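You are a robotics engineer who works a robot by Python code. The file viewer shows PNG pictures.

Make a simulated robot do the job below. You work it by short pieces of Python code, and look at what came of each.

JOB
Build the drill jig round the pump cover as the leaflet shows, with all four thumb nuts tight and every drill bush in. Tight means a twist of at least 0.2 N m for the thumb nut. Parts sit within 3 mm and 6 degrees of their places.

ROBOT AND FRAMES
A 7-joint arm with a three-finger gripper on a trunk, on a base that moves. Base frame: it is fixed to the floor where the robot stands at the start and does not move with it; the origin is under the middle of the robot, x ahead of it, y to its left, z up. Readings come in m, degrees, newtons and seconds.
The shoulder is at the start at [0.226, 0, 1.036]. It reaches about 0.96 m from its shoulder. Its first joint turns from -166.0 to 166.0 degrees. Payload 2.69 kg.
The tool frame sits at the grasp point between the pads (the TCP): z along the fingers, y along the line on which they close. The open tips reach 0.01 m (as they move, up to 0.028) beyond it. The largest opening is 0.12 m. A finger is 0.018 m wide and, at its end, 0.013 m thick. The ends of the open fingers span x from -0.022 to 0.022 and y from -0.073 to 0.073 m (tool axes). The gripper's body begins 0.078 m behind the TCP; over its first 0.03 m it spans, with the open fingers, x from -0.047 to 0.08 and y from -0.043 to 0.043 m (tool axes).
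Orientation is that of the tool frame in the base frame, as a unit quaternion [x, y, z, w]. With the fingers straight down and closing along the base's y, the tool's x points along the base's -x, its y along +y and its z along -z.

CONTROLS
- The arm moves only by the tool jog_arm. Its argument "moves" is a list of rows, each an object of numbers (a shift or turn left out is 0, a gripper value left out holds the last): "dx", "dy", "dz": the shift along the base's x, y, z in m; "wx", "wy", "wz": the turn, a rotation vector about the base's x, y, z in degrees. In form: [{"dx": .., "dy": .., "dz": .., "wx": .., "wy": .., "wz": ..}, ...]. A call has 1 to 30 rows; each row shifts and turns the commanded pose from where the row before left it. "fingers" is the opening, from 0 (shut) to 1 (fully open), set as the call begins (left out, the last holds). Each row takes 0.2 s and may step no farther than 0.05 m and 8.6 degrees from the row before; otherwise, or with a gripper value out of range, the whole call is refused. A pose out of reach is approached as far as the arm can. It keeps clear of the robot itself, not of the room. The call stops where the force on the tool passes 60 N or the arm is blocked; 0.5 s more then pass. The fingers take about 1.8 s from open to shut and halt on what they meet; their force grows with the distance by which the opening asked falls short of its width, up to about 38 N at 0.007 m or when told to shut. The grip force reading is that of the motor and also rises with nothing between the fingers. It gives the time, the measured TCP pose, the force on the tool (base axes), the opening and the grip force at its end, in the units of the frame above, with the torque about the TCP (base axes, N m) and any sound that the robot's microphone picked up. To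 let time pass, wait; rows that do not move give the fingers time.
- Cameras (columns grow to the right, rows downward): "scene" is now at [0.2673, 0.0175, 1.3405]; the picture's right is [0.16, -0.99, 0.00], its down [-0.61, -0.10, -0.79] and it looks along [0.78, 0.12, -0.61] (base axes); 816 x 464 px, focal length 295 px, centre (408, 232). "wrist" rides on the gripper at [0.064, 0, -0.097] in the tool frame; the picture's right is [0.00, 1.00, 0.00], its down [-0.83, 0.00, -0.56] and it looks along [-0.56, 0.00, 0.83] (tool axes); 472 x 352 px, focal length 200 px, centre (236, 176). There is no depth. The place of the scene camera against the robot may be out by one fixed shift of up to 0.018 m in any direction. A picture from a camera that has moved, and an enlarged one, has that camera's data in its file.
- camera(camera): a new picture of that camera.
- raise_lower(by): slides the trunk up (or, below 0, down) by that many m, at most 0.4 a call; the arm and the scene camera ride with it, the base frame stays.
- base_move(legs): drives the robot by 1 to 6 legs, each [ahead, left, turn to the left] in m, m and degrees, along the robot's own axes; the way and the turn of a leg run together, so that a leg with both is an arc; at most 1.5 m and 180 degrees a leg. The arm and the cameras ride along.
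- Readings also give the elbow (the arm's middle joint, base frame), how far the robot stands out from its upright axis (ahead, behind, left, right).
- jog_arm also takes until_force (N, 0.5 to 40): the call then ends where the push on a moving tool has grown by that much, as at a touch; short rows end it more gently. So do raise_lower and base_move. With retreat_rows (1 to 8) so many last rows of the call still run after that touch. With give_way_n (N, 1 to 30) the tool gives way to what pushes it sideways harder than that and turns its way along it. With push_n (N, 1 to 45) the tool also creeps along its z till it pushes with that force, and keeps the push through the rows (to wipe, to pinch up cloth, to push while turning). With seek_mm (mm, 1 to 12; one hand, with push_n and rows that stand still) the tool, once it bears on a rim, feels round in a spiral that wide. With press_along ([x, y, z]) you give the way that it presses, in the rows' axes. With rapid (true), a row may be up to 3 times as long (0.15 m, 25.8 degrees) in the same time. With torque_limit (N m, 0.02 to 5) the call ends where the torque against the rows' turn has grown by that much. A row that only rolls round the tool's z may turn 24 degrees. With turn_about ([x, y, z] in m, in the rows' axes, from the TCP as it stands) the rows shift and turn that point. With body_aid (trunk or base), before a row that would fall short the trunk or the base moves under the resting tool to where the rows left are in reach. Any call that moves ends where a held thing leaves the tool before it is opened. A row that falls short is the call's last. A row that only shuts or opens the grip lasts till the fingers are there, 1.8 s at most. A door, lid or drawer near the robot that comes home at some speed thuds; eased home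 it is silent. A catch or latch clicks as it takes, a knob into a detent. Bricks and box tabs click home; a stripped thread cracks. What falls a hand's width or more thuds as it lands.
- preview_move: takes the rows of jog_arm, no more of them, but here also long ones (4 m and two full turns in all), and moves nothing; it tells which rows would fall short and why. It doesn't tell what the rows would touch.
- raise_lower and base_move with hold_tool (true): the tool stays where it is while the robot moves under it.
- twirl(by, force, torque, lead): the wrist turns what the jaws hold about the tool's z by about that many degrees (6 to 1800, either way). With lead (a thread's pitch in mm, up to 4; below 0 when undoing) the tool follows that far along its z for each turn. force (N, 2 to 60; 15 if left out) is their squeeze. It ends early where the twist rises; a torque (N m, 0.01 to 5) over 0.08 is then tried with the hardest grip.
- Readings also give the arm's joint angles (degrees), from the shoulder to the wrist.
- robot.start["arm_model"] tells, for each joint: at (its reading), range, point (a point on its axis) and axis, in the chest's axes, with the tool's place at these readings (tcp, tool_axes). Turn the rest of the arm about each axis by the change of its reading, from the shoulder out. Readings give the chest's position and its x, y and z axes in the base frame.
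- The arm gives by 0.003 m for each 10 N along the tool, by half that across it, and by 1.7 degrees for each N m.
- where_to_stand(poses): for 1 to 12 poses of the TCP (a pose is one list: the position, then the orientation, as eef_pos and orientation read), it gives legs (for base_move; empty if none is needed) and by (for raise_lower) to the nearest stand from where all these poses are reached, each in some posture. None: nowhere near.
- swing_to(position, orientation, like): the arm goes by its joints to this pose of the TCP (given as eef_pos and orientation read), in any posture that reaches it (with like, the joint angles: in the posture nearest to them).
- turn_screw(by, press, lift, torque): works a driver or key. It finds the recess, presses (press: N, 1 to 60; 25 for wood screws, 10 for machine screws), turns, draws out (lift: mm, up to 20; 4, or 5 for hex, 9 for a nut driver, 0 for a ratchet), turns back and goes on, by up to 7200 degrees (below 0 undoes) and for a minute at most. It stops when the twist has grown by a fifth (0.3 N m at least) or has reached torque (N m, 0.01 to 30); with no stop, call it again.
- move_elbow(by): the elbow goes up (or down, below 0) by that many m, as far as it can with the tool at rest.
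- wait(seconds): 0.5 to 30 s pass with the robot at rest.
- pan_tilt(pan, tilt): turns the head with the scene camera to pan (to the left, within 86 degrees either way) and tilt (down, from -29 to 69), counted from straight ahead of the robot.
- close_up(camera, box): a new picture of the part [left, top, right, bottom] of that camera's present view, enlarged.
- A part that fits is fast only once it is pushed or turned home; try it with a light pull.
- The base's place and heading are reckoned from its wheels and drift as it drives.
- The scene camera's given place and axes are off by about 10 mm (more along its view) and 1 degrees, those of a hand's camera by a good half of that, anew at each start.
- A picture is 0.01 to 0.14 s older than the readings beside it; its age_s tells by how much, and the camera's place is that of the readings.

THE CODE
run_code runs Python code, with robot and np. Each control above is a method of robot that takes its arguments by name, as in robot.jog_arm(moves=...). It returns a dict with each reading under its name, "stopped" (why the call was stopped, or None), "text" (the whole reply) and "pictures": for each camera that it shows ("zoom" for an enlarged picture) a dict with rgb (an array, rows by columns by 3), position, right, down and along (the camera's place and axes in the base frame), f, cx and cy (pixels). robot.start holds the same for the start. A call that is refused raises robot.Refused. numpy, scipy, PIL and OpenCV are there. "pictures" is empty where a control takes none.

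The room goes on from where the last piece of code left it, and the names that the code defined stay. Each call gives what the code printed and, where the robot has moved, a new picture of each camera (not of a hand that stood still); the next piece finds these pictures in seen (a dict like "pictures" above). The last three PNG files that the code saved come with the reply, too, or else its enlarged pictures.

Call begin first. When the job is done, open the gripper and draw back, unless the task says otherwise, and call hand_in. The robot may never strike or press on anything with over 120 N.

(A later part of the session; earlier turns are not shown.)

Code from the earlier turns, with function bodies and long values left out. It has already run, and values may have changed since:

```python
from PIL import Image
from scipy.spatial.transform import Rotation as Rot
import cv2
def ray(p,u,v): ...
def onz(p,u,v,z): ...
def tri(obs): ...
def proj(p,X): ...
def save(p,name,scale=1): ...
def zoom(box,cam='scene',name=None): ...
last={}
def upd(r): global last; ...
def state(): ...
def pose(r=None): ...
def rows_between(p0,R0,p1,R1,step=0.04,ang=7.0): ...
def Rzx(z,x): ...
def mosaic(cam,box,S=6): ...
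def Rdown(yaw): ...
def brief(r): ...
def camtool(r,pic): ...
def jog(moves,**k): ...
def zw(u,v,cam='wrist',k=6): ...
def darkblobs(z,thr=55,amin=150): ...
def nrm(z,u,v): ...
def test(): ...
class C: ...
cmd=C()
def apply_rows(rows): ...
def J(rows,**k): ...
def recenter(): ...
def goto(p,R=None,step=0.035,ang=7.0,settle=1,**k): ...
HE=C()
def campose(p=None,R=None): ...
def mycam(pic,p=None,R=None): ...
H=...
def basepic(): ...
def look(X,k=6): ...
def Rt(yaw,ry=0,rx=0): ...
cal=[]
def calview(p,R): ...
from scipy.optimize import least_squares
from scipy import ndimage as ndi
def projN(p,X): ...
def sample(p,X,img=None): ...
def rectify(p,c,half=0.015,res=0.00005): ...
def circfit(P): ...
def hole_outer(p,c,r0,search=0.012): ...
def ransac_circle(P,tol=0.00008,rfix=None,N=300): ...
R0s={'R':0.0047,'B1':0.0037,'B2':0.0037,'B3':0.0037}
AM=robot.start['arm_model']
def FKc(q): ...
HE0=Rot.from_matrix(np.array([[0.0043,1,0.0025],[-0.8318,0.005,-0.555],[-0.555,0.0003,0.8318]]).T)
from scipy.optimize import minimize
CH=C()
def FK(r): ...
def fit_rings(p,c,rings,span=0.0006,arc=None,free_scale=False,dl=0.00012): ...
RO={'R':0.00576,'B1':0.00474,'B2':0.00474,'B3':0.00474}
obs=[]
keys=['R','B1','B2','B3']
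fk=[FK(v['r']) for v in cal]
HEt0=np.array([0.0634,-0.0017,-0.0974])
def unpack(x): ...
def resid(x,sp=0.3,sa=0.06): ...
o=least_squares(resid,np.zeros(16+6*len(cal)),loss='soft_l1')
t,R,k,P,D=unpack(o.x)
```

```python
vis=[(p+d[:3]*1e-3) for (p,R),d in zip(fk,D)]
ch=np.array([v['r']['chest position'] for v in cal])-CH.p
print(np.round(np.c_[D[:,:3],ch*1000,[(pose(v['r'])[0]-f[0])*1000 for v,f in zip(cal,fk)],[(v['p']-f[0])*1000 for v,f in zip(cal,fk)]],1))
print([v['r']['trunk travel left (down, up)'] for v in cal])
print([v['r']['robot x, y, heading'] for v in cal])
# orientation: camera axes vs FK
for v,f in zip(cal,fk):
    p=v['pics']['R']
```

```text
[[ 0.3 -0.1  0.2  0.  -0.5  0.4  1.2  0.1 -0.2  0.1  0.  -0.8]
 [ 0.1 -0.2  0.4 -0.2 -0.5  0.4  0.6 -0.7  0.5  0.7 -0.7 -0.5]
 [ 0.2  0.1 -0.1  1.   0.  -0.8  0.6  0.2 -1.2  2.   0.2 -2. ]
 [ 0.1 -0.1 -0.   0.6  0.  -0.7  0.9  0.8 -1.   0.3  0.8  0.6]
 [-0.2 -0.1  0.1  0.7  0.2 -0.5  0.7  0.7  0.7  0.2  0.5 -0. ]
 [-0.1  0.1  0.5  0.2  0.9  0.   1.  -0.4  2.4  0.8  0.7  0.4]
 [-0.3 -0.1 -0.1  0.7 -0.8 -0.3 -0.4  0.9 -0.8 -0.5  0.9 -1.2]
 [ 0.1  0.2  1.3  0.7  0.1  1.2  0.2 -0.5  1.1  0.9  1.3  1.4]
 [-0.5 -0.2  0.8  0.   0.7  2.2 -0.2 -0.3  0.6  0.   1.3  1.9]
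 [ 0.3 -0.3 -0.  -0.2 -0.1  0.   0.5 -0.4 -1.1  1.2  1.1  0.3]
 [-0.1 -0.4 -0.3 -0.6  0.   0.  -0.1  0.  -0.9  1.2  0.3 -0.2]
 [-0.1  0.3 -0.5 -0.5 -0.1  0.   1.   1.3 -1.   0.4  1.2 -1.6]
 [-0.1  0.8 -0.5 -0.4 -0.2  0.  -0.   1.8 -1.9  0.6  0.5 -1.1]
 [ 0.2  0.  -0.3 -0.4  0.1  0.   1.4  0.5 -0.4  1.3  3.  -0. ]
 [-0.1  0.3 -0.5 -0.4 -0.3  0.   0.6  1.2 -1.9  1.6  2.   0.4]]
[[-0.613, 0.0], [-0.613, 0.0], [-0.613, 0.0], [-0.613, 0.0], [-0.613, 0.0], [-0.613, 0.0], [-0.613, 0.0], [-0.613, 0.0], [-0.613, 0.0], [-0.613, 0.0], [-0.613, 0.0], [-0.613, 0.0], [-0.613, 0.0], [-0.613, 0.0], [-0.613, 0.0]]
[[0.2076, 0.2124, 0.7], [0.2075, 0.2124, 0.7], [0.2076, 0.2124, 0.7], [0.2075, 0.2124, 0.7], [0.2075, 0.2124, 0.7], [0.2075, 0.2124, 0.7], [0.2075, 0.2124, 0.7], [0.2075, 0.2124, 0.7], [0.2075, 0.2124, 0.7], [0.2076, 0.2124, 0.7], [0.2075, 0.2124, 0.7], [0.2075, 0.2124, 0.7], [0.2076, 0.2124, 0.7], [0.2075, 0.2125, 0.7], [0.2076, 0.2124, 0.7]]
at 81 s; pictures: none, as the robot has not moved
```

```python
HE.t,HE.R,HE.k=t,R,k
H.update(P)
def sync():
    """set my command estimate from the joint angles"""
    cmd.p,cmd.R=FK(last); cmd.res=[]
def cur(): return FK(last)
def mycam(pic,p=None,R=None):
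    if p is None: p,R=cur()
    o,Rc=campose(p,R);M=Rc.as_matrix();q=dict(pic);f0=pic.get('f0',pic['f'])
    q.update(position=o,right=M[:,0],down=M[:,1],along=M[:,2],f=f0*HE.k,f0=f0,tp=p,tR=R);return q
def J(rows,**k):
    r=upd(robot.jog_arm(moves=rows,**k))
    if 'out of reach' in r['text']: print('OUT OF REACH',r['text'])
    sync(); return r
def look(X,k=6):
    u,v=proj(basepic(),X)
    if not(0<u<472 and 0<v<352): return None
    return mycam(zw(u,v,k=k))
def brief(r=None):
    r=r or last
    p,R=FK(r)
    e=(R*Rdown(0).inv()).as_euler('ZYX',degrees=True)
    return f"t={r['t']:.1f} fk={np.round(p*1000,1)} rd={np.round(pose(r)[0]*1000,1)} ypr={np.round(e,2)} F={r.get('mean force',r['force'])} M={r['moment']} gap={r['finger_gap']} gf={r['grip_force']} stop={r['stopped']}"+(f" SOUND {r['sound']}" if 'sound' in r else '')
sync()
r=goto([0.70,-0.045,1.0],Rt(-45),settle=2)
r=J([{}],fingers=0.12);print(r['text'])
robot.pan_tilt(pan=-35,tilt=45)
sc=robot.camera(camera='scene')['pictures']['scene']
u,v=proj(sc,cur()[0]);z=zw(u,v-10,'scene',k=4);save(z,'g1.png')
z=mycam(zw(236,176,k=2.5));save(z,'g2.png',2)
```

```text
t: 84.4
eef_pos: [0.7028, -0.0434, 1.0004]
orientation: [0.383, 0.924, 0.002, 0.001]
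force: [-0.7, 0.3, -0.7]
mean force: [-0.08, -0.2, -0.05]
moment: [0.01, -0.03, 0.0]
finger_gap: 0.0143
grip_force: 0.2
joint angles: [-19.0, 106.1, 66.1, 119.5, 63.9, 101.8, 118.9]
elbow: [0.7675, 0.2991, 1.1485]
joints allow a turn about the tool's z of: [60.0, -300.0]
trunk travel left (down, up): [-0.613, 0.0]
robot x, y, heading: [0.2075, 0.2124, 0.7]
stands out: [0.631, 0.306, 0.306, 0.311]
chest position: [0.3337, 0.2151, 1.0361]
chest axes: [[1.0, 0.0092, 0.0], [-0.0092, 1.0, 0.0], [0.0, 0.0, 1.0]]
head pan, tilt: [0.0, 48.0]
at 86 s; pictures: scene, wrist, g1.png, g2.png
```

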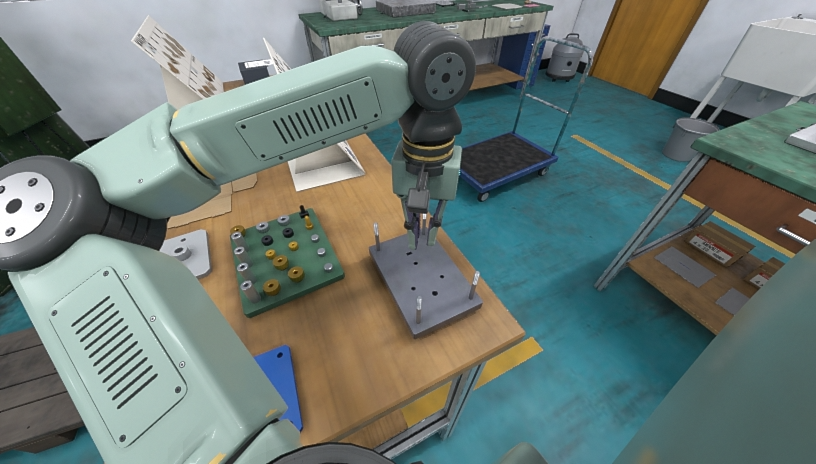

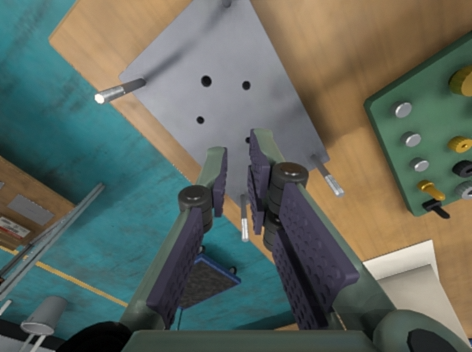

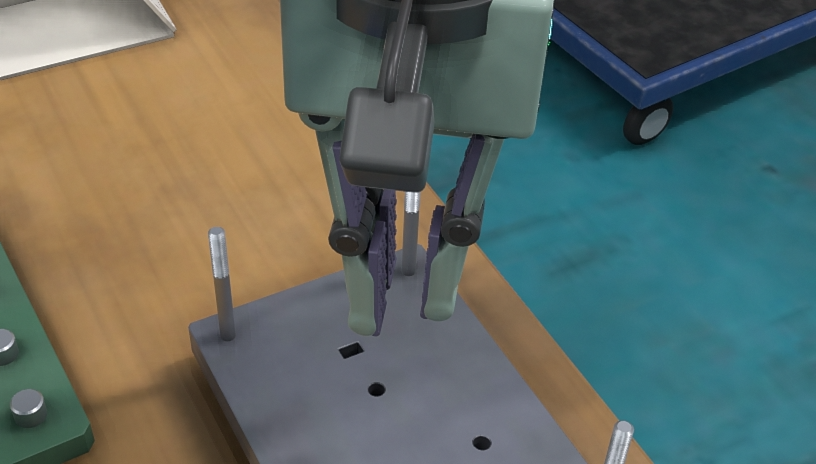

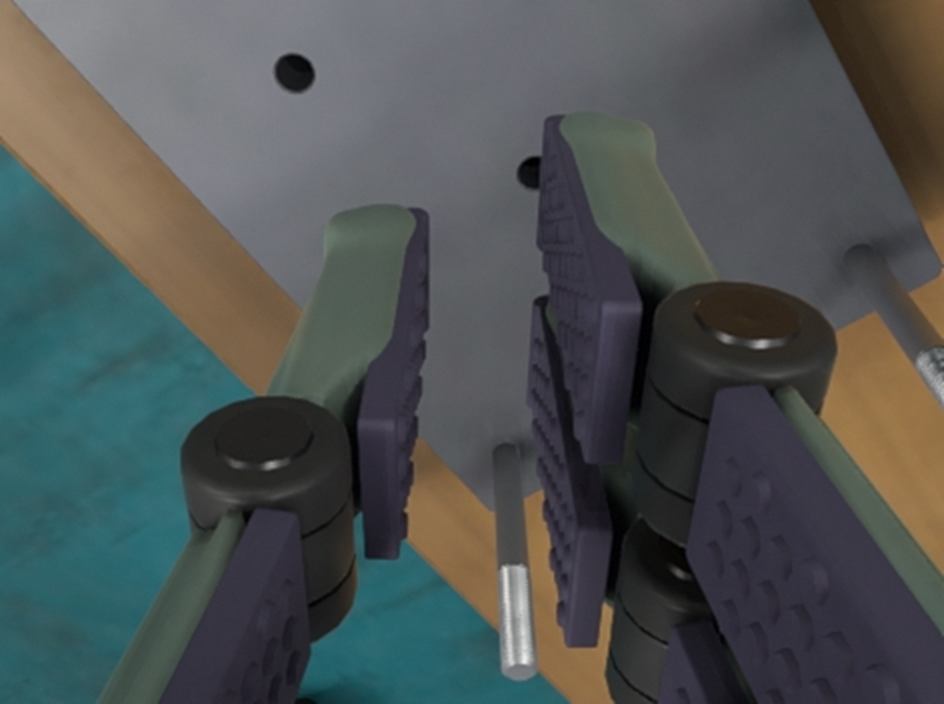

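```python
r=goto([0.70,-0.045,1.02],Rt(45),settle=1,fingers=0.12)
sc=robot.camera(camera='scene')['pictures']['scene']
u,v=proj(sc,cur()[0]);z=zw(u,v+0,'scene',k=6);save(z,'g1.png',1.5);G1=z;print(brief())
r=J([{}],fingers=0.0);print(brief())
z=mycam(zw(236,165,k=5));save(z,'g2.png',2);G2=z
r=J([{}],fingers=0.6);print(brief())
z=mycam(zw(300,180,k=3));save(z,'g3.png',2);G3=z
```

```text
t=88.8 fk=[ 699.3  -45.4 1018. ] rd=[ 699.1  -45.7 1018. ] ypr=[44.97 -0.03  0.  ] F=[0.6, 0.7, -0.6] M=[0.0, 0.03, 0.01] gap=0.0143 gf=0.1 stop=None
t=89.6 fk=[ 699.3  -45.4 1018. ] rd=[ 699.1  -45.7 1018. ] ypr=[44.97 -0.03  0.  ] F=[0.3, -0.19, 0.01] M=[0.02, 0.01, -0.01] gap=0.0002 gf=23.5 stop=None
t=91.0 fk=[ 699.3  -45.4 1018. ] rd=[ 699.1  -45.7 1018. ] ypr=[44.97 -0.03  0.  ] F=[-0.12, 0.04, 0.19] M=[-0.02, -0.02, 0.0] gap=0.0715 gf=0.0 stop=None
at 91 s; pictures: scene, wrist, g1.png, g2.png, g3.png
```

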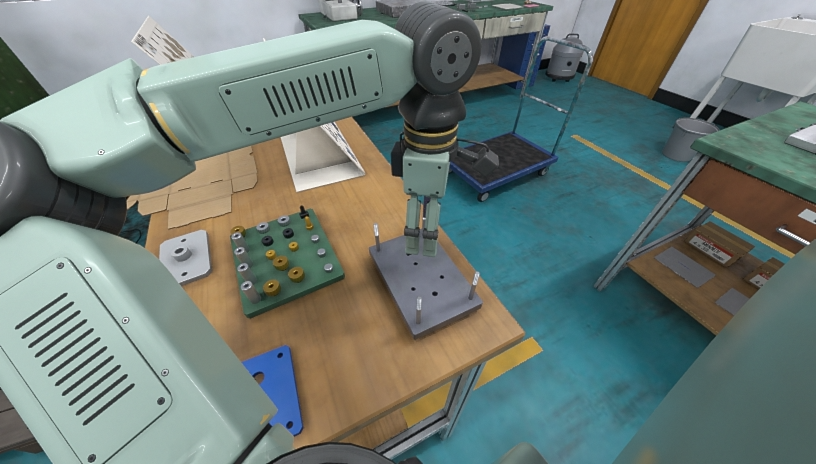

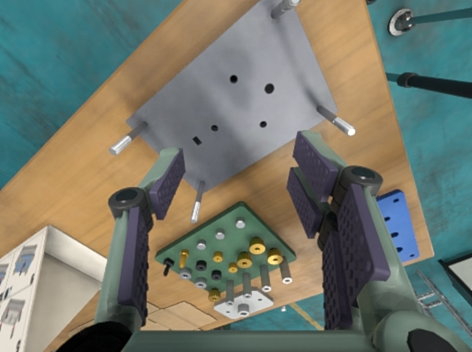

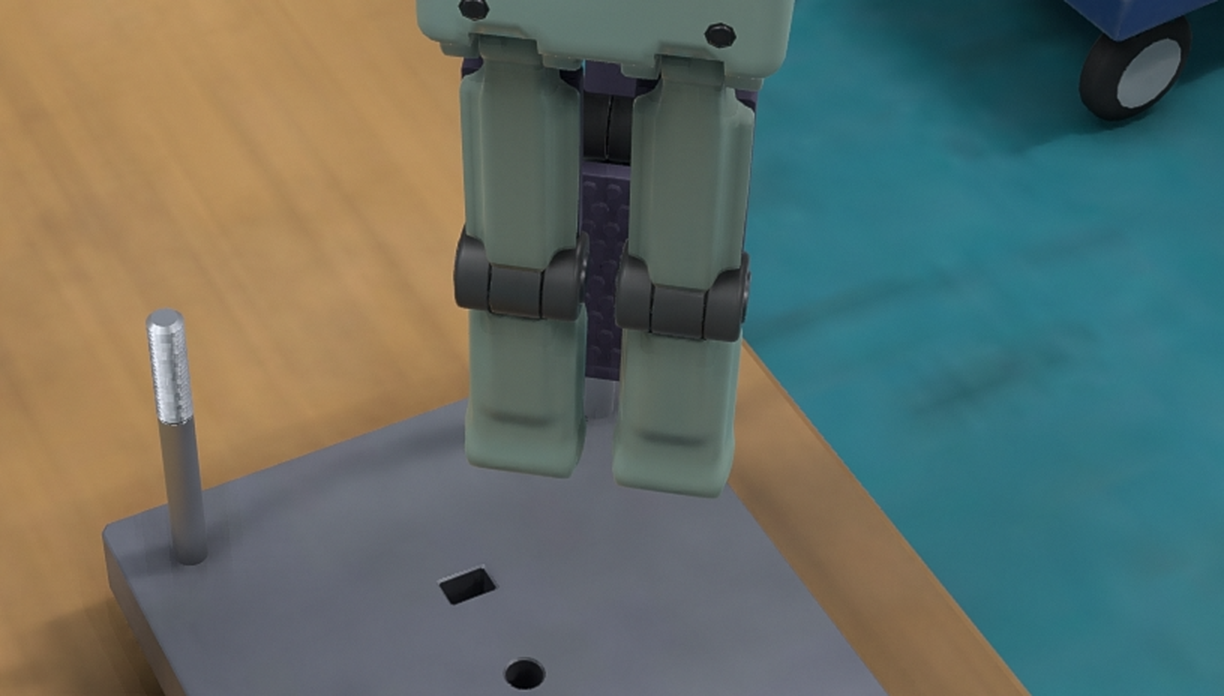

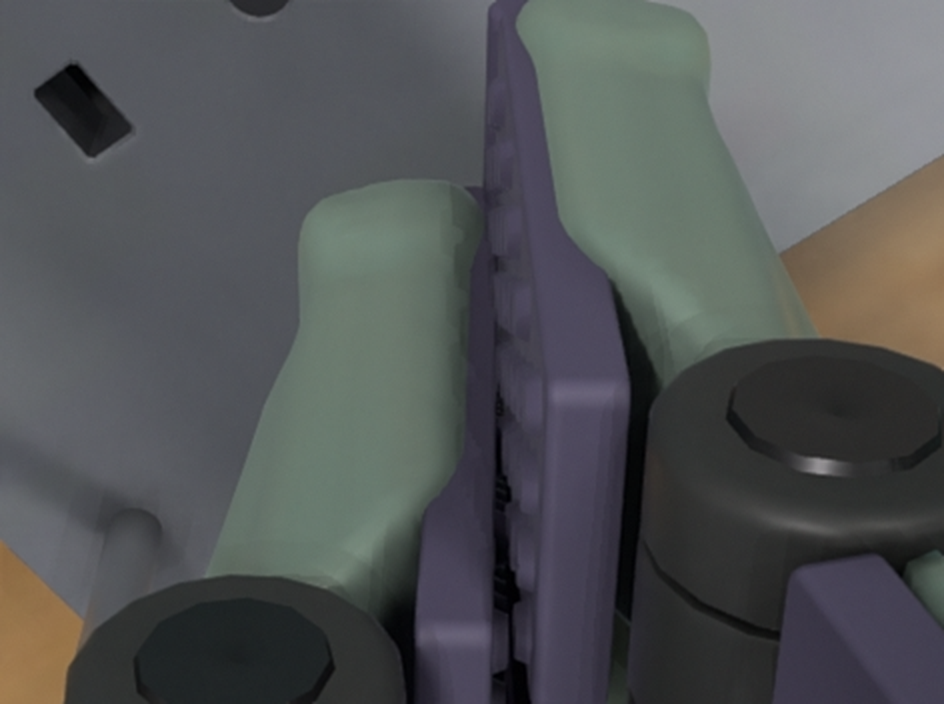

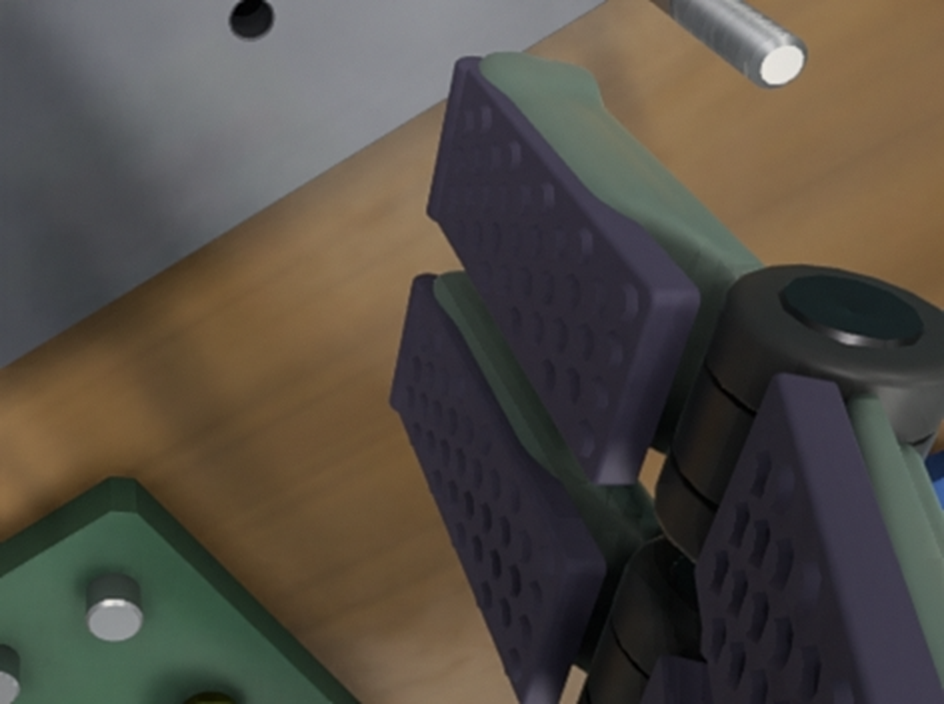

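```python
def toolray(p,u,v):
    d=np.array([(u-p['cx'])/p['f'],(v-p['cy'])/p['f'],1.]);return HE.t,HE.R.apply(d)
def tool_on(p,u,v,ax,val):
    o,d=toolray(p,u,v);return o+d*(val-o[ax])/d[ax]
for u,v in [(458,62),(428,212),(415,278),(390,402),(652,290),(598,480)]:
    print(np.round(tool_on(G3,u/2,v/2,1,0.03575)*1000,1))
print('closed', tool_on(G2,484/2,188/2,0,0.009),tool_on(G2,488/2,10/2,0,0.021),tool_on(G2,496/2,622/2,0,0.009))
r=J([{}],fingers=1.0)
r=goto([0.80,0.165,1.03],Rt(-9),settle=2);print(brief())
T1=mycam(mosaic('wrist',[140,60,340,220]))
Image.fromarray(T1['rgb']).save('tray.png')
```

```text
[23.  35.8 21.6]
[ 5.8 35.8 21.8]
[-2.6 35.8 21.8]
[-20.3  35.8  22. ]
[ 24.7  35.8 -26.1]
[  8.9  35.8 -27.1]
closed [ 0.009  -0.0008  0.0259] [ 0.021  -0.0008  0.0267] [ 0.009  -0.0009 -0.0212]
t=94.4 fk=[ 799.2  165.1 1030.2] rd=[ 798.9  165.1 1030.4] ypr=[-8.8   0.02 -0.23] F=[0.31, 0.26, 0.07] M=[0.0, 0.01, 0.01] gap=0.1199 gf=0.0 stop=None
at 94 s; pictures: scene, wrist, tray.png
```

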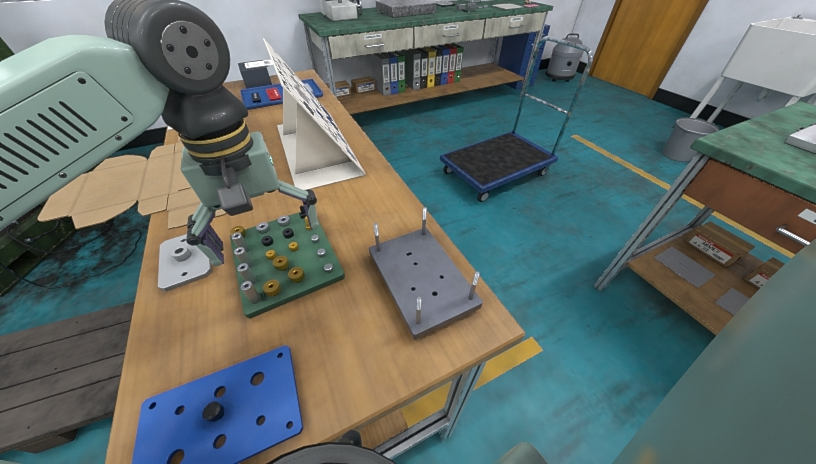

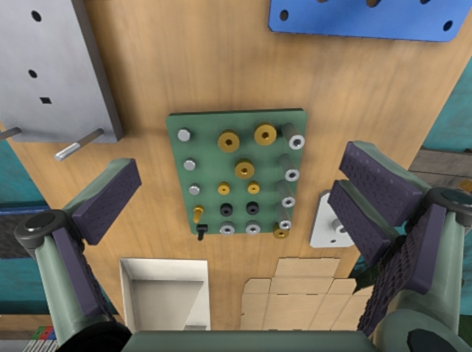

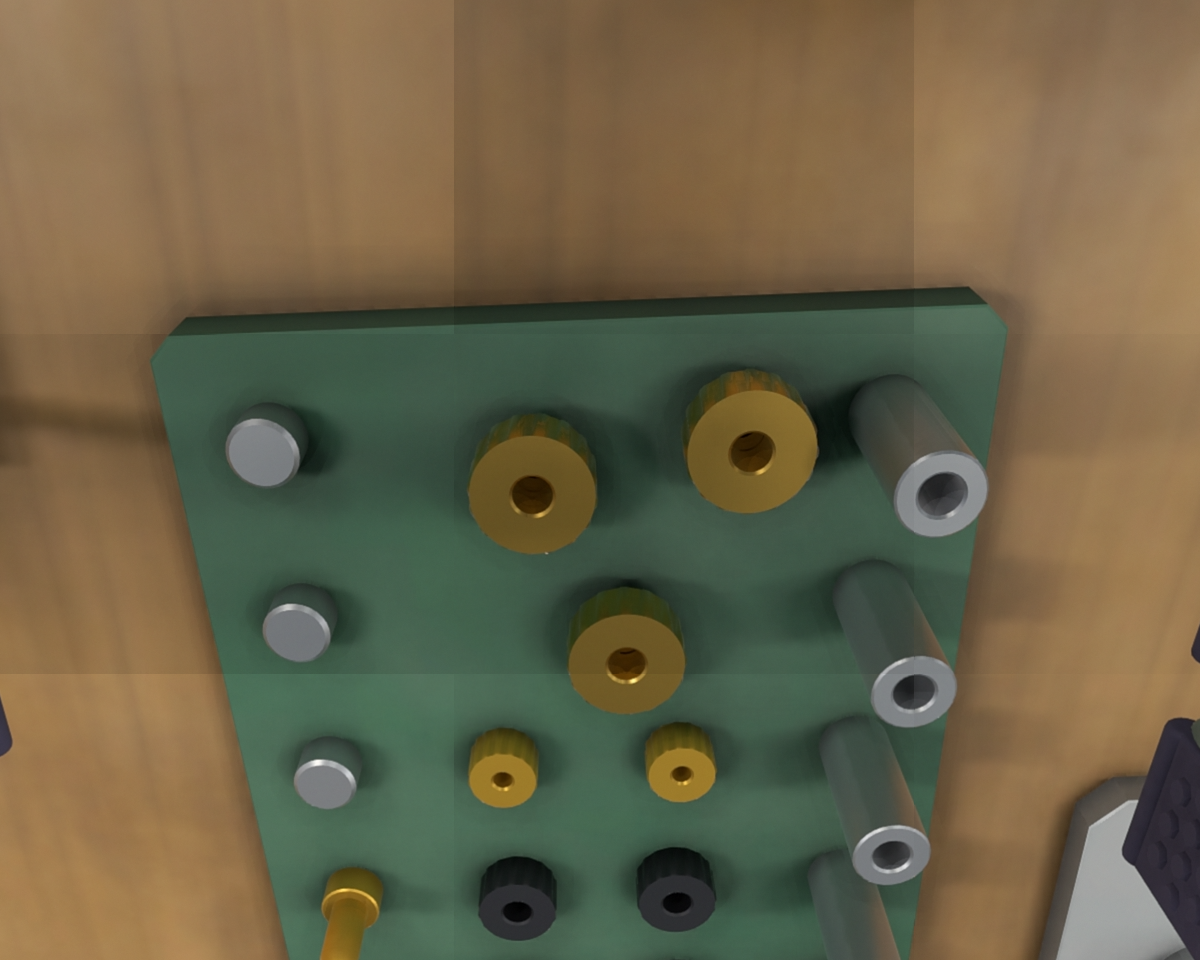

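```python
def mos(box):
    m=mosaic('wrist',box); return mycam(m)
r=goto([0.92,0.15,1.03],Rt(-9),settle=2);print(brief())
T2=mos([130,0,350,160]);Image.fromarray(T2['rgb']).save('tray2.png')
r=goto([0.91,0.06,1.01],Rt(75),settle=2);print(brief())
T3=mos([130,50,350,230]);Image.fromarray(T3['rgb']).save('tray3.png')
```

```text
t=95.8 fk=[ 920.9  151.9 1028.4] rd=[ 923.1  151.6 1028.4] ypr=[-9.31  0.03  0.01] F=[0.88, -0.22, 0.28] M=[-0.02, -0.01, 0.0] gap=0.1199 gf=0.0 stop=None
t=98.9 fk=[ 910.7   57.5 1011. ] rd=[ 911.6   58.5 1011.5] ypr=[75.14 -0.    0.24] F=[-0.51, 0.05, -0.07] M=[-0.01, 0.03, 0.01] gap=0.1199 gf=0.1 stop=None
at 99 s; pictures: scene, wrist, tray2.png, tray3.png
```

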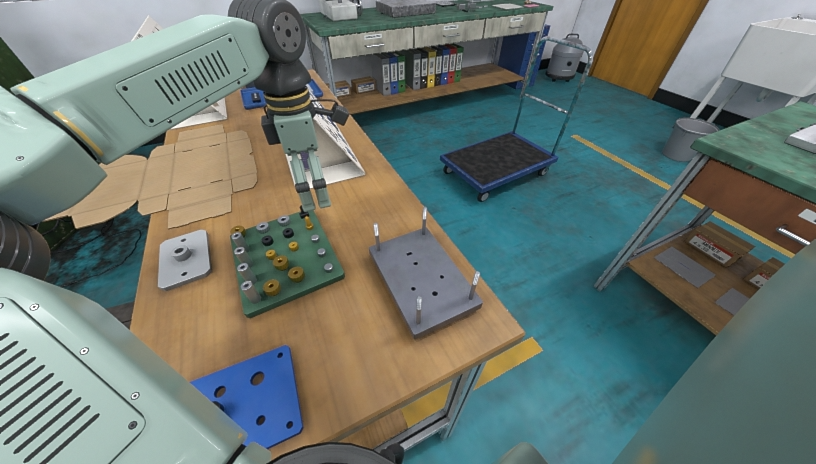

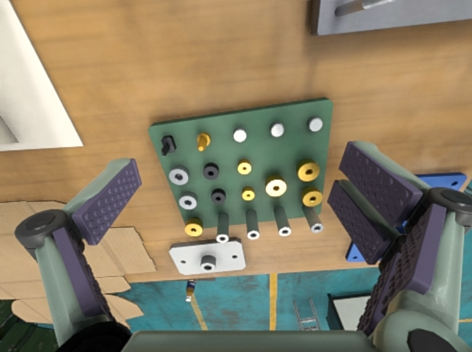

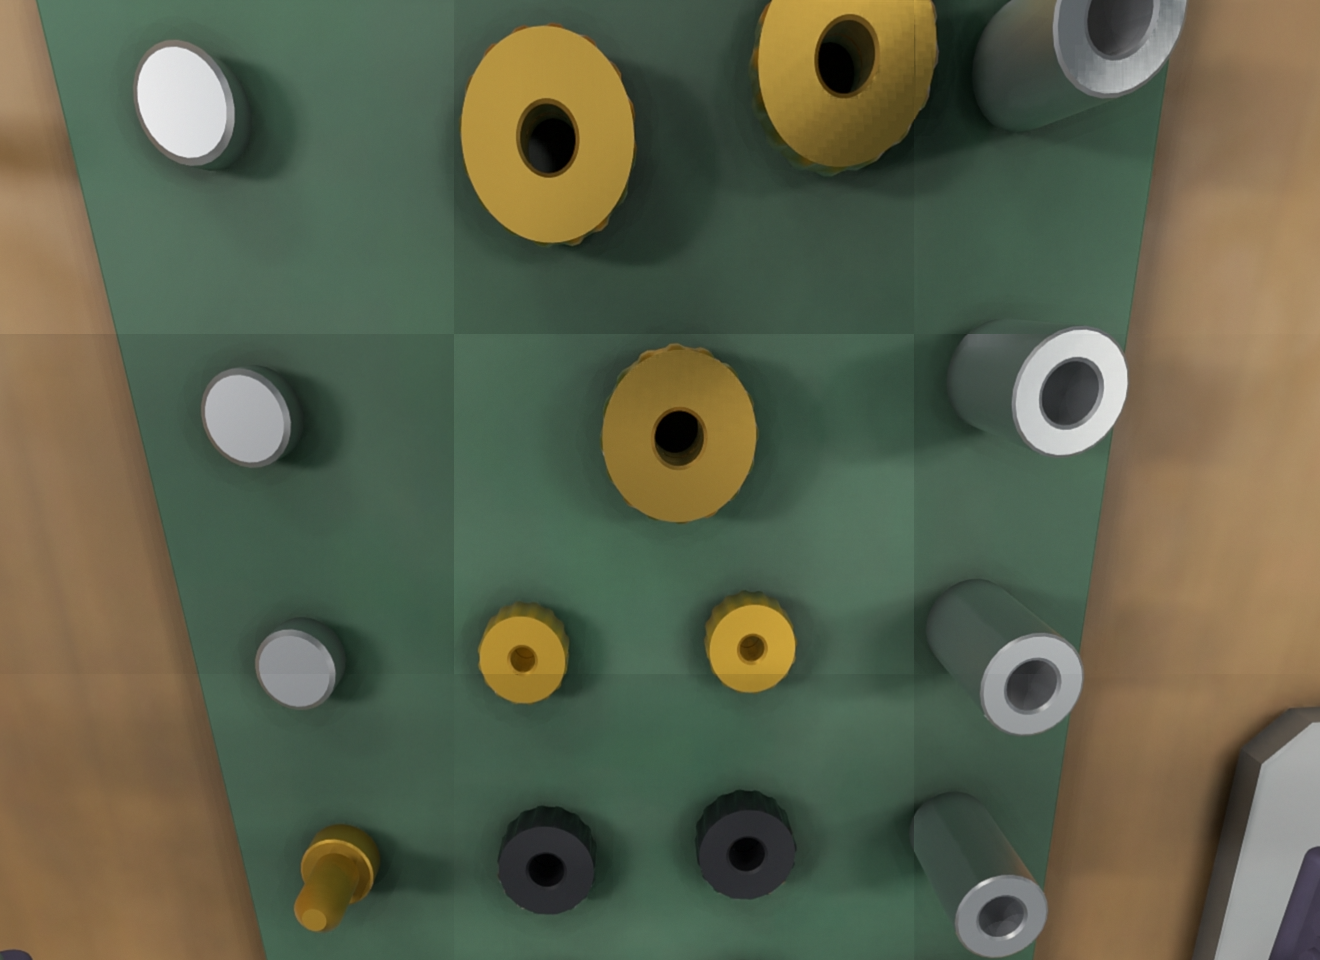

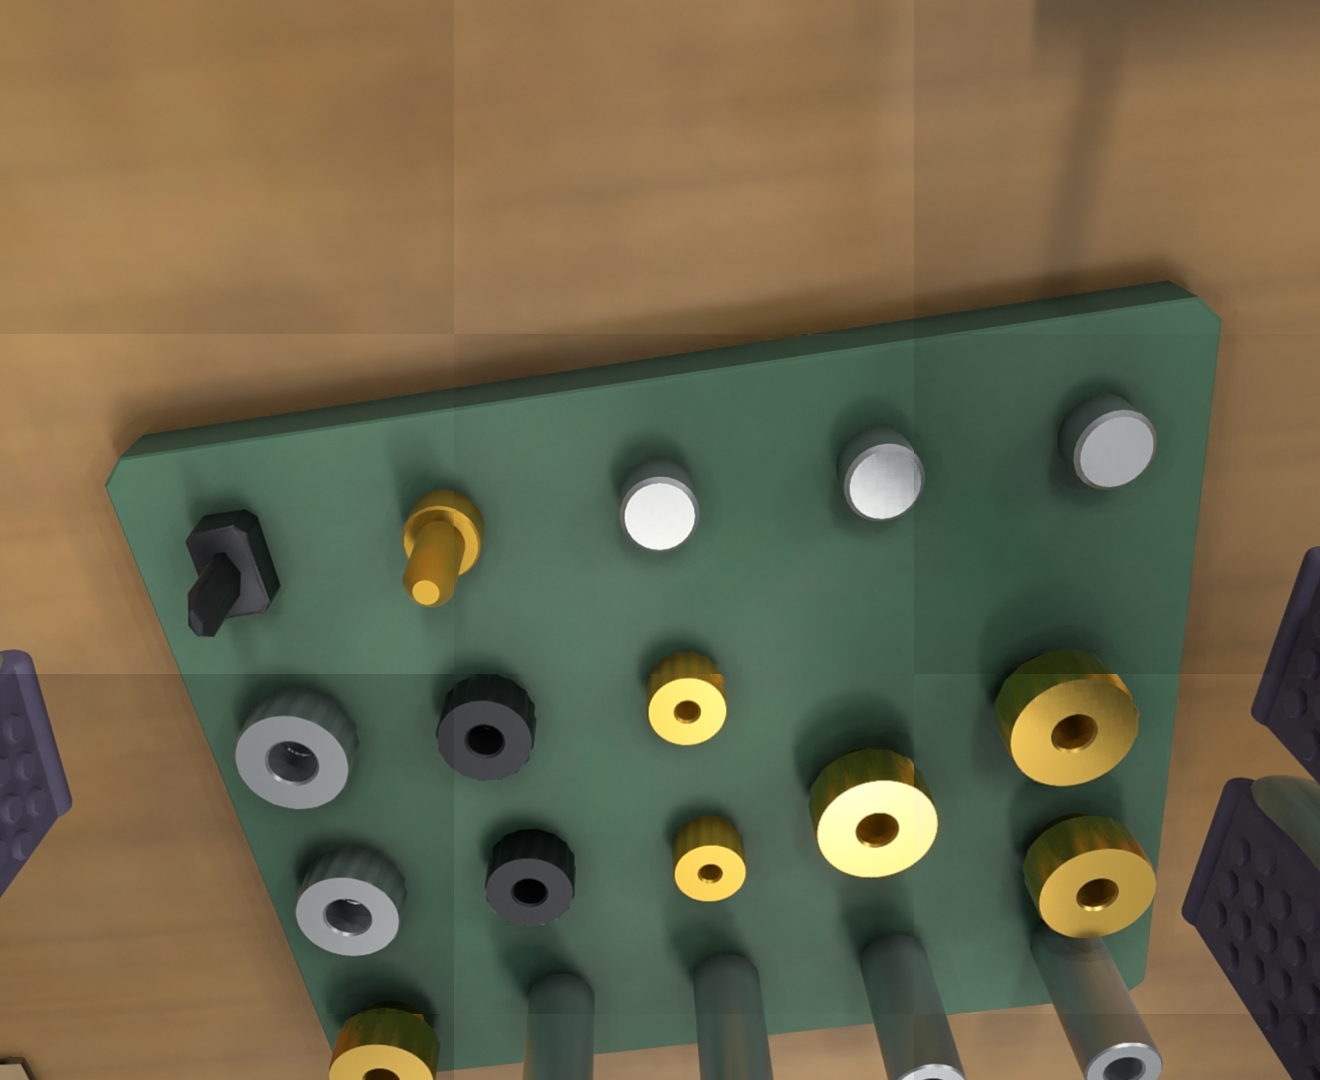

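```python
O={
'b1':[(T1,263,452),(T2,183,102),(T3,1115,449)],
'b2':[(T1,297,629),(T2,245,417),(T3,883,483)],
'b3':[(T1,326,780),(T2,294,669),(T3,660,516)],
'rp':[(T2,314,920),(T3,426,592)],
'rpc':[(T1,351,900),(T2,337,867),(T3,442,541)],
'n1':[(T1,533,495),(T2,548,137),(T3,1074,733)],
'n2':[(T1,752,452),(T2,847,55),(T3,1097,893)],
'n3':[(T1,627,665),(T2,679,437),(T3,877,830)],
'y1':[(T1,503,781),(T2,523,659),(T3,687,712)],
'y2':[(T1,681,774),(T2,751,648),(T3,710,873)],
'k1':[(T1,517,911),(T2,545,870),(T3,485,740)],
'k2':[(T1,677,902),(T2,746,854),(T3,529,891)],
's1':[(T1,941,494),(T3,1123,1068)],
's2':[(T1,914,692),(T2,1071,392)],
's3':[(T1,891,855),(T2,1032,685)],
'c1':[(T1,170,335),(T3,1221,323)],
'c2':[(T1,151,363),(T3,1197,297)],
'c1b':[(T1,187,318),(T3,1169,281)],
}
PT={}
for k,o in O.items():
    x,e=tri(o);PT[k]=x;print(k,np.round(x*1000,1),e*1000)
print('tray edge',[onz(T3,u,v,PT['c1'][2]) for u,v in [(106,486),(122,457),(1197,297),(1221,323),(1146,978)]])
```

```text
b1 [821.6  91.7 875.8] [0.3 0.2 0.2]
b2 [866.7  87.5 875.3] [0.3 0.4 0.3]
b3 [911.7  83.3 875.7] [0.5 0.6 0.4]
rp [956.9  78.7 898.5] [0. 0.]
rpc [956.7  78.8 872.2] [0.6 0.6 0.8]
n1 [835.2 149.8 886.1] [0.2 0.1 0.1]
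n2 [831.7 197.  886.1] [0.2 0.1 0.2]
n3 [880.1 165.2 886.4] [0.3 0.3 0.1]
y1 [916.3 129.4 877.3] [0.3 0.3 0.2]
y2 [920.6 175.2 877.3] [0.1 0.2 0.1]
k1 [962.2 125.5 876.9] [0.3 0.3 0. ]
k2 [965.  170.2 876.7] [0.3 0.3 0.1]
s1 [834.9 230.  910.8] [0.2 0.2]
s2 [879.7 225.6 911.7] [0.1 0.1]
s3 [924.8 221.3 911.6] [0.1 0.1]
c1 [797.   75.7 864.5] [0.1 0.1]
c2 [802.1  69.6 865. ] [0.4 0.4]
c1b [798.9  72.2 842.1] [0.6 0.6]
tray edge [array([1.0232, 0.0537, 0.8645]), array([1.0172, 0.0488, 0.8645]), array([0.8016, 0.0694, 0.8645]), array([0.7969, 0.0756, 0.8645]), array([0.813 , 0.2509, 0.8645])]
at 99 s; pictures: none, as the robot has not moved
```

```python
ST={'A':np.array([0.625,-0.092,0.942]),'B':np.array([0.640,0.022,0.942]),'C':np.array([0.795,-0.116,0.942]),'D':np.array([0.812,-0.002,0.942])}
def sheet(ims,name,cols=4,sz=None):
    ims=[np.asarray(i['rgb'] if isinstance(i,dict) else i).astype(np.uint8) for i in ims]
    h=max(i.shape[0] for i in ims);w_=max(i.shape[1] for i in ims);rows=(len(ims)+cols-1)//cols
    out=np.zeros((rows*h,cols*w_,3),np.uint8)
    for n,i in enumerate(ims): out[n//cols*h:n//cols*h+i.shape[0],n%cols*w_:n%cols*w_+i.shape[1]]=i
    Image.fromarray(out).save(name)
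SV=[]
for p,yaw in [([0.66,-0.045,1.05],-9),([0.71,-0.09,1.04],81)]:
    r=goto(p,Rt(yaw),settle=2);print(brief())
    SV.append({k:look(X) for k,X in {**ST,**{('h'+a):b for a,b in H.items()}}.items()})
sheet([v[k] if v[k] is not None else np.zeros((10,10,3)) for v in SV for k in 'ABCD'],'studs.png')
```

```text
t=102.0 fk=[ 659.6  -44.8 1051.6] rd=[ 660.3  -45.2 1052.3] ypr=[-9.01 -0.23 -0.13] F=[-0.31, -0.04, 0.36] M=[-0.03, 0.02, 0.02] gap=0.1199 gf=0.0 stop=None
t=105.3 fk=[ 710.7  -90.5 1039. ] rd=[ 710.9  -90.6 1039.9] ypr=[81.03  0.08  0.13] F=[-0.06, -0.16, -0.44] M=[-0.02, 0.02, 0.0] gap=0.1199 gf=0.0 stop=None
at 105 s; pictures: scene, wrist, studs.png
```

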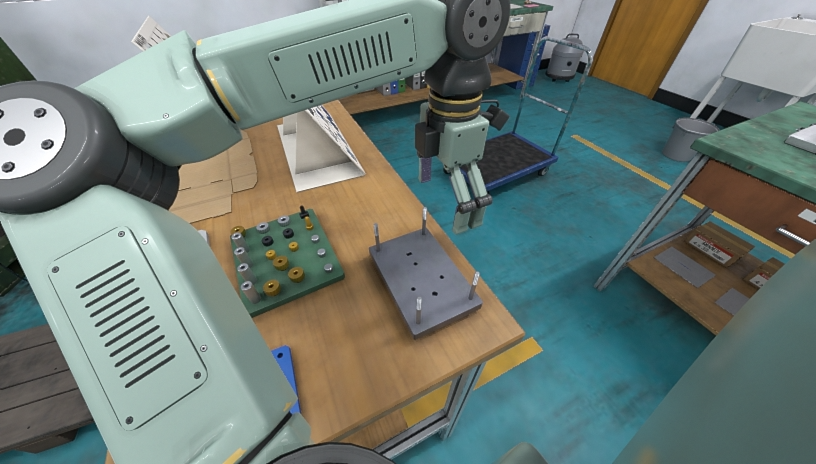

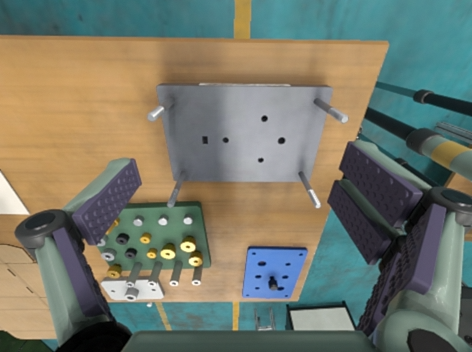

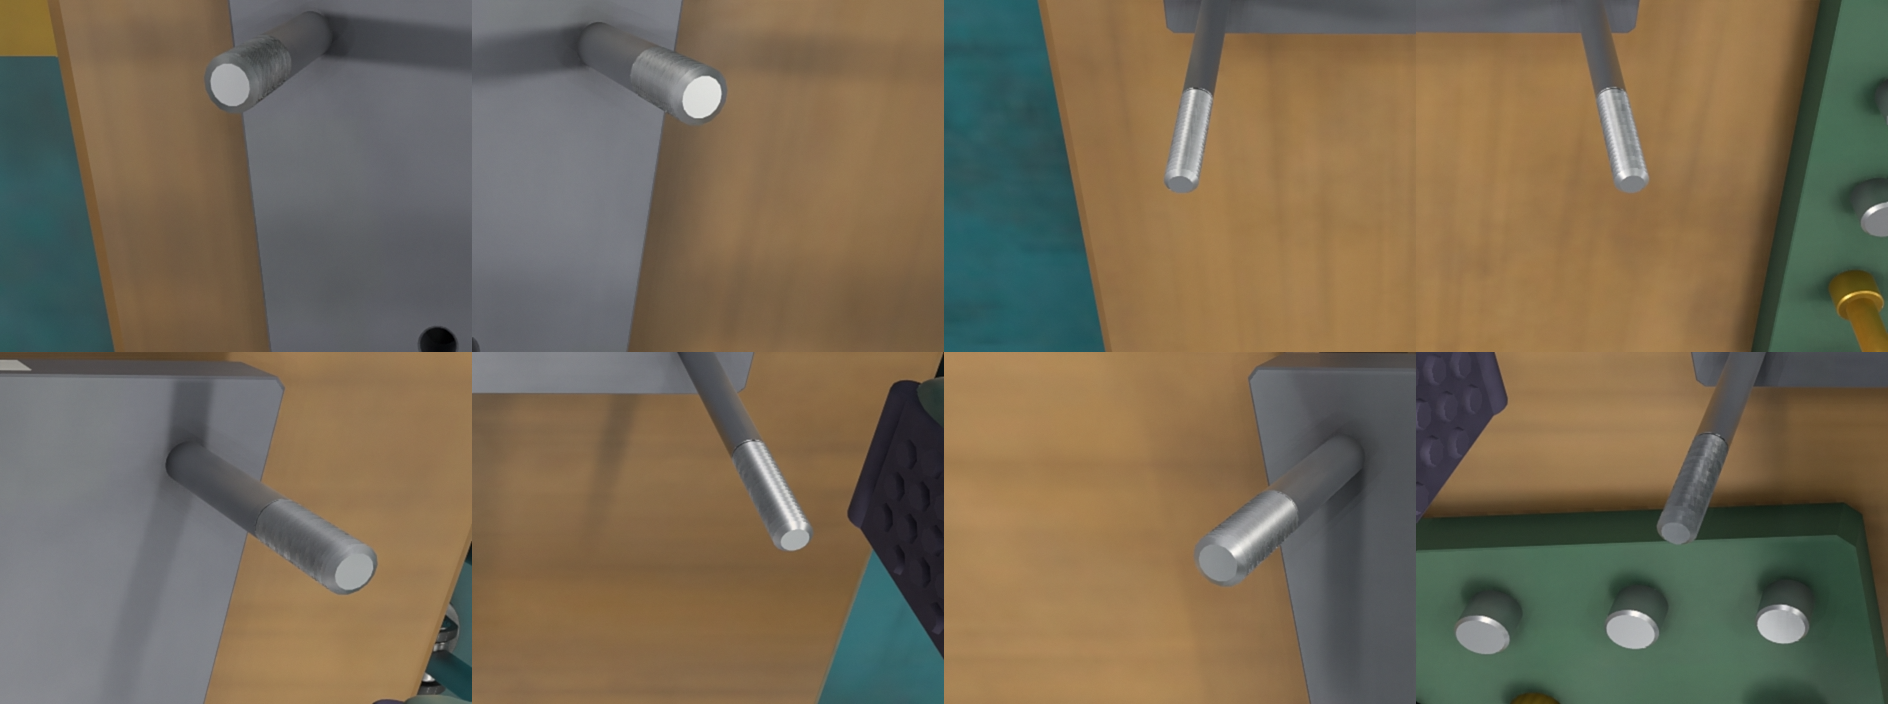

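```python
def hole_obs(p,k,X=None):
    X=H[k] if X is None else X
    c,r,q=hole_outer(p,X,RO[k]-0.0005,search=0.005)
    c2,s=fit_rings(p,c,[(RO[k],0),(RO[k]-0.0005,-0.0005)])
    return c2
def solve_shift(pairs,sp=(0.0008,0.0008,0.0008),sa=0.05):
    """pairs: (pic, measured point on ray, true point). returns dp, dR of the tool"""
    tp=pairs[0][0]['tp'];tR=pairs[0][0]['tR']
    uvs=[projN(p,c) for p,c,X in pairs]
    def f(x):
        out=[]
        for (p,c,X),uv in zip(pairs,uvs):
            q=mycam(p,tp+x[:3]*1e-3,Rot.from_rotvec(x[3:],degrees=True)*tR)
            out+=list((projN(q,X)-uv)*1198/p['f']/0.4)
        return np.r_[out,x[:3]*1e-3/np.array(sp),x[3:]/sa]
    o=least_squares(f,np.zeros(6),loss='soft_l1')
    return o.x[:3]*1e-3,Rot.from_rotvec(o.x[3:],degrees=True),np.sqrt(np.mean(o.fun[:-6]**2))*0.4
for v in SV:
    pairs=[(v['h'+k],hole_obs(v['h'+k],k),H[k]) for k in keys]
    dp,dR,e=solve_shift(pairs);print(dp*1000,dR.as_rotvec(degrees=True),e)
    for k in v: v[k]=mycam(v[k],v[k]['tp']+dp,dR*v[k]['tR'])
px={'A':[(230,85),(354,572-352)],'B':[(702-472,97),(794-472,540-352)],'C':[(1181-944,184),(1218-944,563-352)],'D':[(1631-1416,184),(1675-1416,532-352)]}
for k in 'ABCD':
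    x,e=tri([(SV[i][k],px[k][i][0]+0.5,px[k][i][1]+0.5) for i in range(2)]);ST[k]=x;print(k,np.round(x*1000,2),e*1000)
jc=np.mean(list(ST.values()),0);ex=(ST['C']+ST['D']-ST['A']-ST['B']);JA=np.degrees(np.arctan2(ex[1],ex[0]));print(jc,JA)
def tojig(X): return Rot.from_euler('z',-JA,degrees=True).apply(np.array(X)-np.r_[jc[:2],0])
for k,X in {**ST,**{'h'+a:b for a,b in H.items()}}.items(): print(k,np.round(tojig(X)*1000,2))
H['D'][2]=H['R'][2]
sheet([rectify(v['hD'],np.array([0.760,-0.0555,H['R'][2]]),0.012,0.00004) for v in SV],'slot.png',2)
```

```text
[ 0.1249 -0.1582  0.6387] [ 0.001  -0.0033 -0.0161] 0.08835552072333437
[0.2536 0.033  0.9435] [-0.0021 -0.0059  0.0108] 0.16635382254125405
A [611.22 -86.4  954.36] [0. 0.]
B [626.53  17.22 954.31] [0.1 0.1]
C [ 786.53 -112.28  953.96] [0.2 0.2]
D [801.92  -8.96 954.08] [0.1 0.1]
[ 0.7066 -0.0476  0.9542] -8.443741088457113
A [-88.6  -52.37 954.36]
B [-88.67  52.37 954.31]
C [ 88.61 -52.23 953.96]
D [ 88.66  52.23 954.08]
hR [-52.49  -0.02 879.81]
hB1 [-26.3  -30.22 879.81]
hB2 [-26.32  30.22 879.81]
hB3 [ 24.05   0.01 879.81]
hD [ 60.15  -0.28 877.  ]
at 105 s; pictures: slot.png
```

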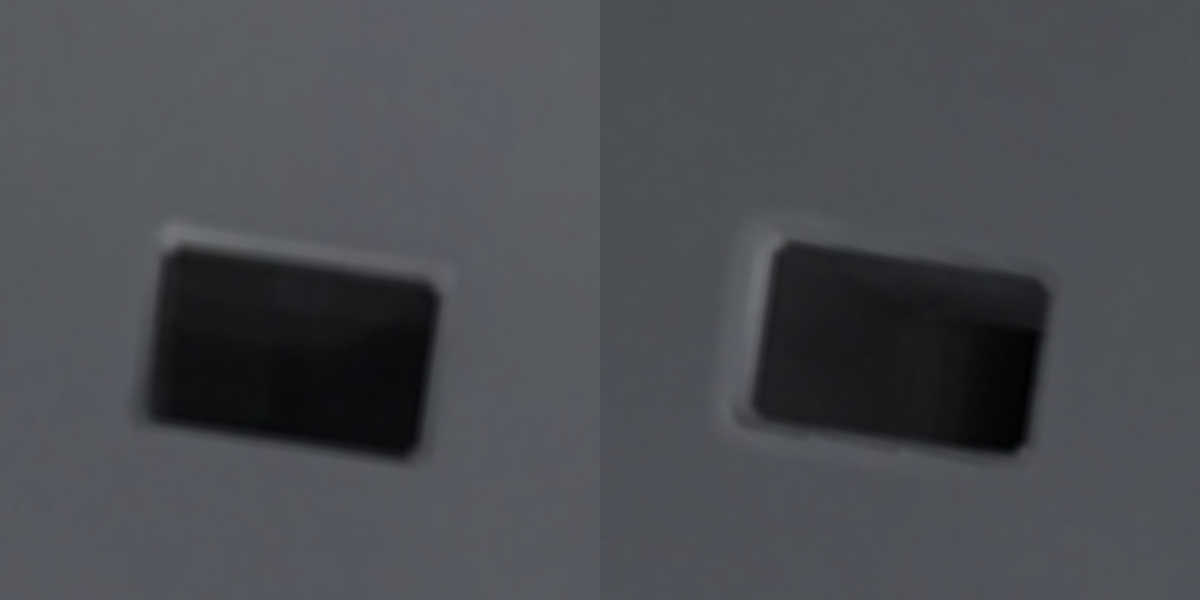

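```python
NOM={'R':(-52,0,0),'B1':(-26,-30,0),'B2':(-26,30,0),'B3':(24,0,0),'A':(-88,-52,74),'B':(-88,52,74),'C':(88,-52,74),'D':(88,52,74)}
obs2=list(obs);fk2=list(fk)
SVp=[([659.6,-44.8,1051.6]),([710.7,-90.5,1039.])]
for j,v in enumerate(SV):
    i=len(fk2);fk2.append(FK(v['A']['ja']) if 'ja' in v['A'] else (np.array(SVp[j])/1000,v['A']['tR']))
    for k in keys:
        p=v['h'+k];uv=projN(p,hole_obs(p,k));obs2.append((i,k,np.array([(uv[0]-p['cx'])/p['f0'],(uv[1]-p['cy'])/p['f0']])))
    for k in 'ABCD':
        p=v[k];uv=np.array(px[k][j])+0.5;obs2.append((i,k,np.array([(uv[0]-p['cx'])/p['f0'],(uv[1]-p['cy'])/p['f0']])))
def unpack2(x):
    t=HEt0+x[:3]*1e-3;R=HE0*Rot.from_rotvec(x[3:6],degrees=True);k=1+x[6]*0.01
    o=np.array([0.7066,-0.0476,0.88])+x[7:10]*1e-3;RJ=Rot.from_euler('ZYX',[-8.44+x[10],x[11],x[12]],degrees=True)
    P={kk:o+RJ.apply(np.array(n,float)*1e-3+(np.array([0,0,x[13]*1e-3]) if n[2] else 0)+(np.array([x[14]*1e-3,0,0]) if kk=='B3' else 0)+(np.array([x[15]*1e-3,0,0]) if kk in('B1','B2') else 0)) for kk,n in NOM.items()}
    return t,R,k,P,x[16:].reshape(-1,6),o,RJ
def resid2(x,sp=0.45,sa=0.05):
    t,R,k,P,D,_,_=unpack2(x);out=[];cams=[]
    for (p,Rr),d in zip(fk2,D):
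        p=p+d[:3]*1e-3;Rr=Rot.from_rotvec(d[3:],degrees=True)*Rr
        cams.append((p+Rr.apply(t),(Rr*R).as_matrix()))
    for i,kk,uv in obs2:
        o,M=cams[i];d=(P[kk]-o)@M
        out+=list((k*d[:2]/d[2]-uv)*1200/(0.25 if len(kk)>1 or kk=='R' else 0.6))
    return np.r_[out,(D[:,:3]/sp).ravel(),(D[:,3:]/sa).ravel(),x[6]/0.3,x[11]/0.1,x[12]/0.1]
o=least_squares(resid2,np.zeros(16+6*len(fk2)),loss='soft_l1')
t,R,k,P,D,JO,RJ=unpack2(o.x);print(np.round(o.x[:16],3),t,k,JO);print(np.round(np.sqrt(np.diag(np.linalg.inv(o.jac.T@o.jac)))[:16],2));print(np.round(D,2));print(np.sqrt(np.mean(o.fun[:2*len(obs2)]**2)))
```

```text
[ 1.663 -2.035  3.201  0.767  1.043 -0.472 -0.025 -0.223 -0.006  0.259
  0.021  0.025 -0.001 -0.076 -0.004 -0.006] [ 0.0651 -0.0037 -0.0942] 0.9997525628160786 [ 0.7064 -0.0476  0.8803]
[0.32 0.55 1.63 0.05 0.14 0.21 0.15 0.22 0.22 1.61 0.25 0.05 0.05 0.16
 0.04 0.02]
[[ 0.37 -0.14  0.16 -0.01 -0.02  0.  ]
 [ 0.07 -0.29  0.56 -0.01 -0.    0.04]
 [ 0.45  0.14 -0.55  0.   -0.    0.05]
 [-0.16 -0.12 -0.1  -0.    0.01 -0.01]
 [-0.24 -0.11  0.22 -0.    0.01 -0.  ]
 [-0.18  0.06  0.69  0.01  0.01  0.01]
 [-0.35 -0.14 -0.15  0.    0.01 -0.06]
 [ 0.11  0.19  1.58  0.    0.01  0.01]
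 [-0.48 -0.3   1.06 -0.    0.   -0.02]
 [ 0.34 -0.31 -0.21 -0.02 -0.01  0.02]
 [-0.11 -0.37 -0.49 -0.01  0.    0.01]
 [-0.09  0.32 -0.81  0.01 -0.   -0.06]
 [-0.06  0.42 -0.77  0.01  0.01  0.  ]
 [ 0.25  0.38 -0.49 -0.    0.01  0.02]
 [ 0.    0.39 -0.82  0.02 -0.   -0.05]
 [ 0.09 -0.09  0.39  0.01 -0.02 -0.02]
 [ 0.04  0.08  0.85 -0.   -0.01  0.04]]
0.376593716347415
at 105 s; pictures: none, as the robot has not moved
```

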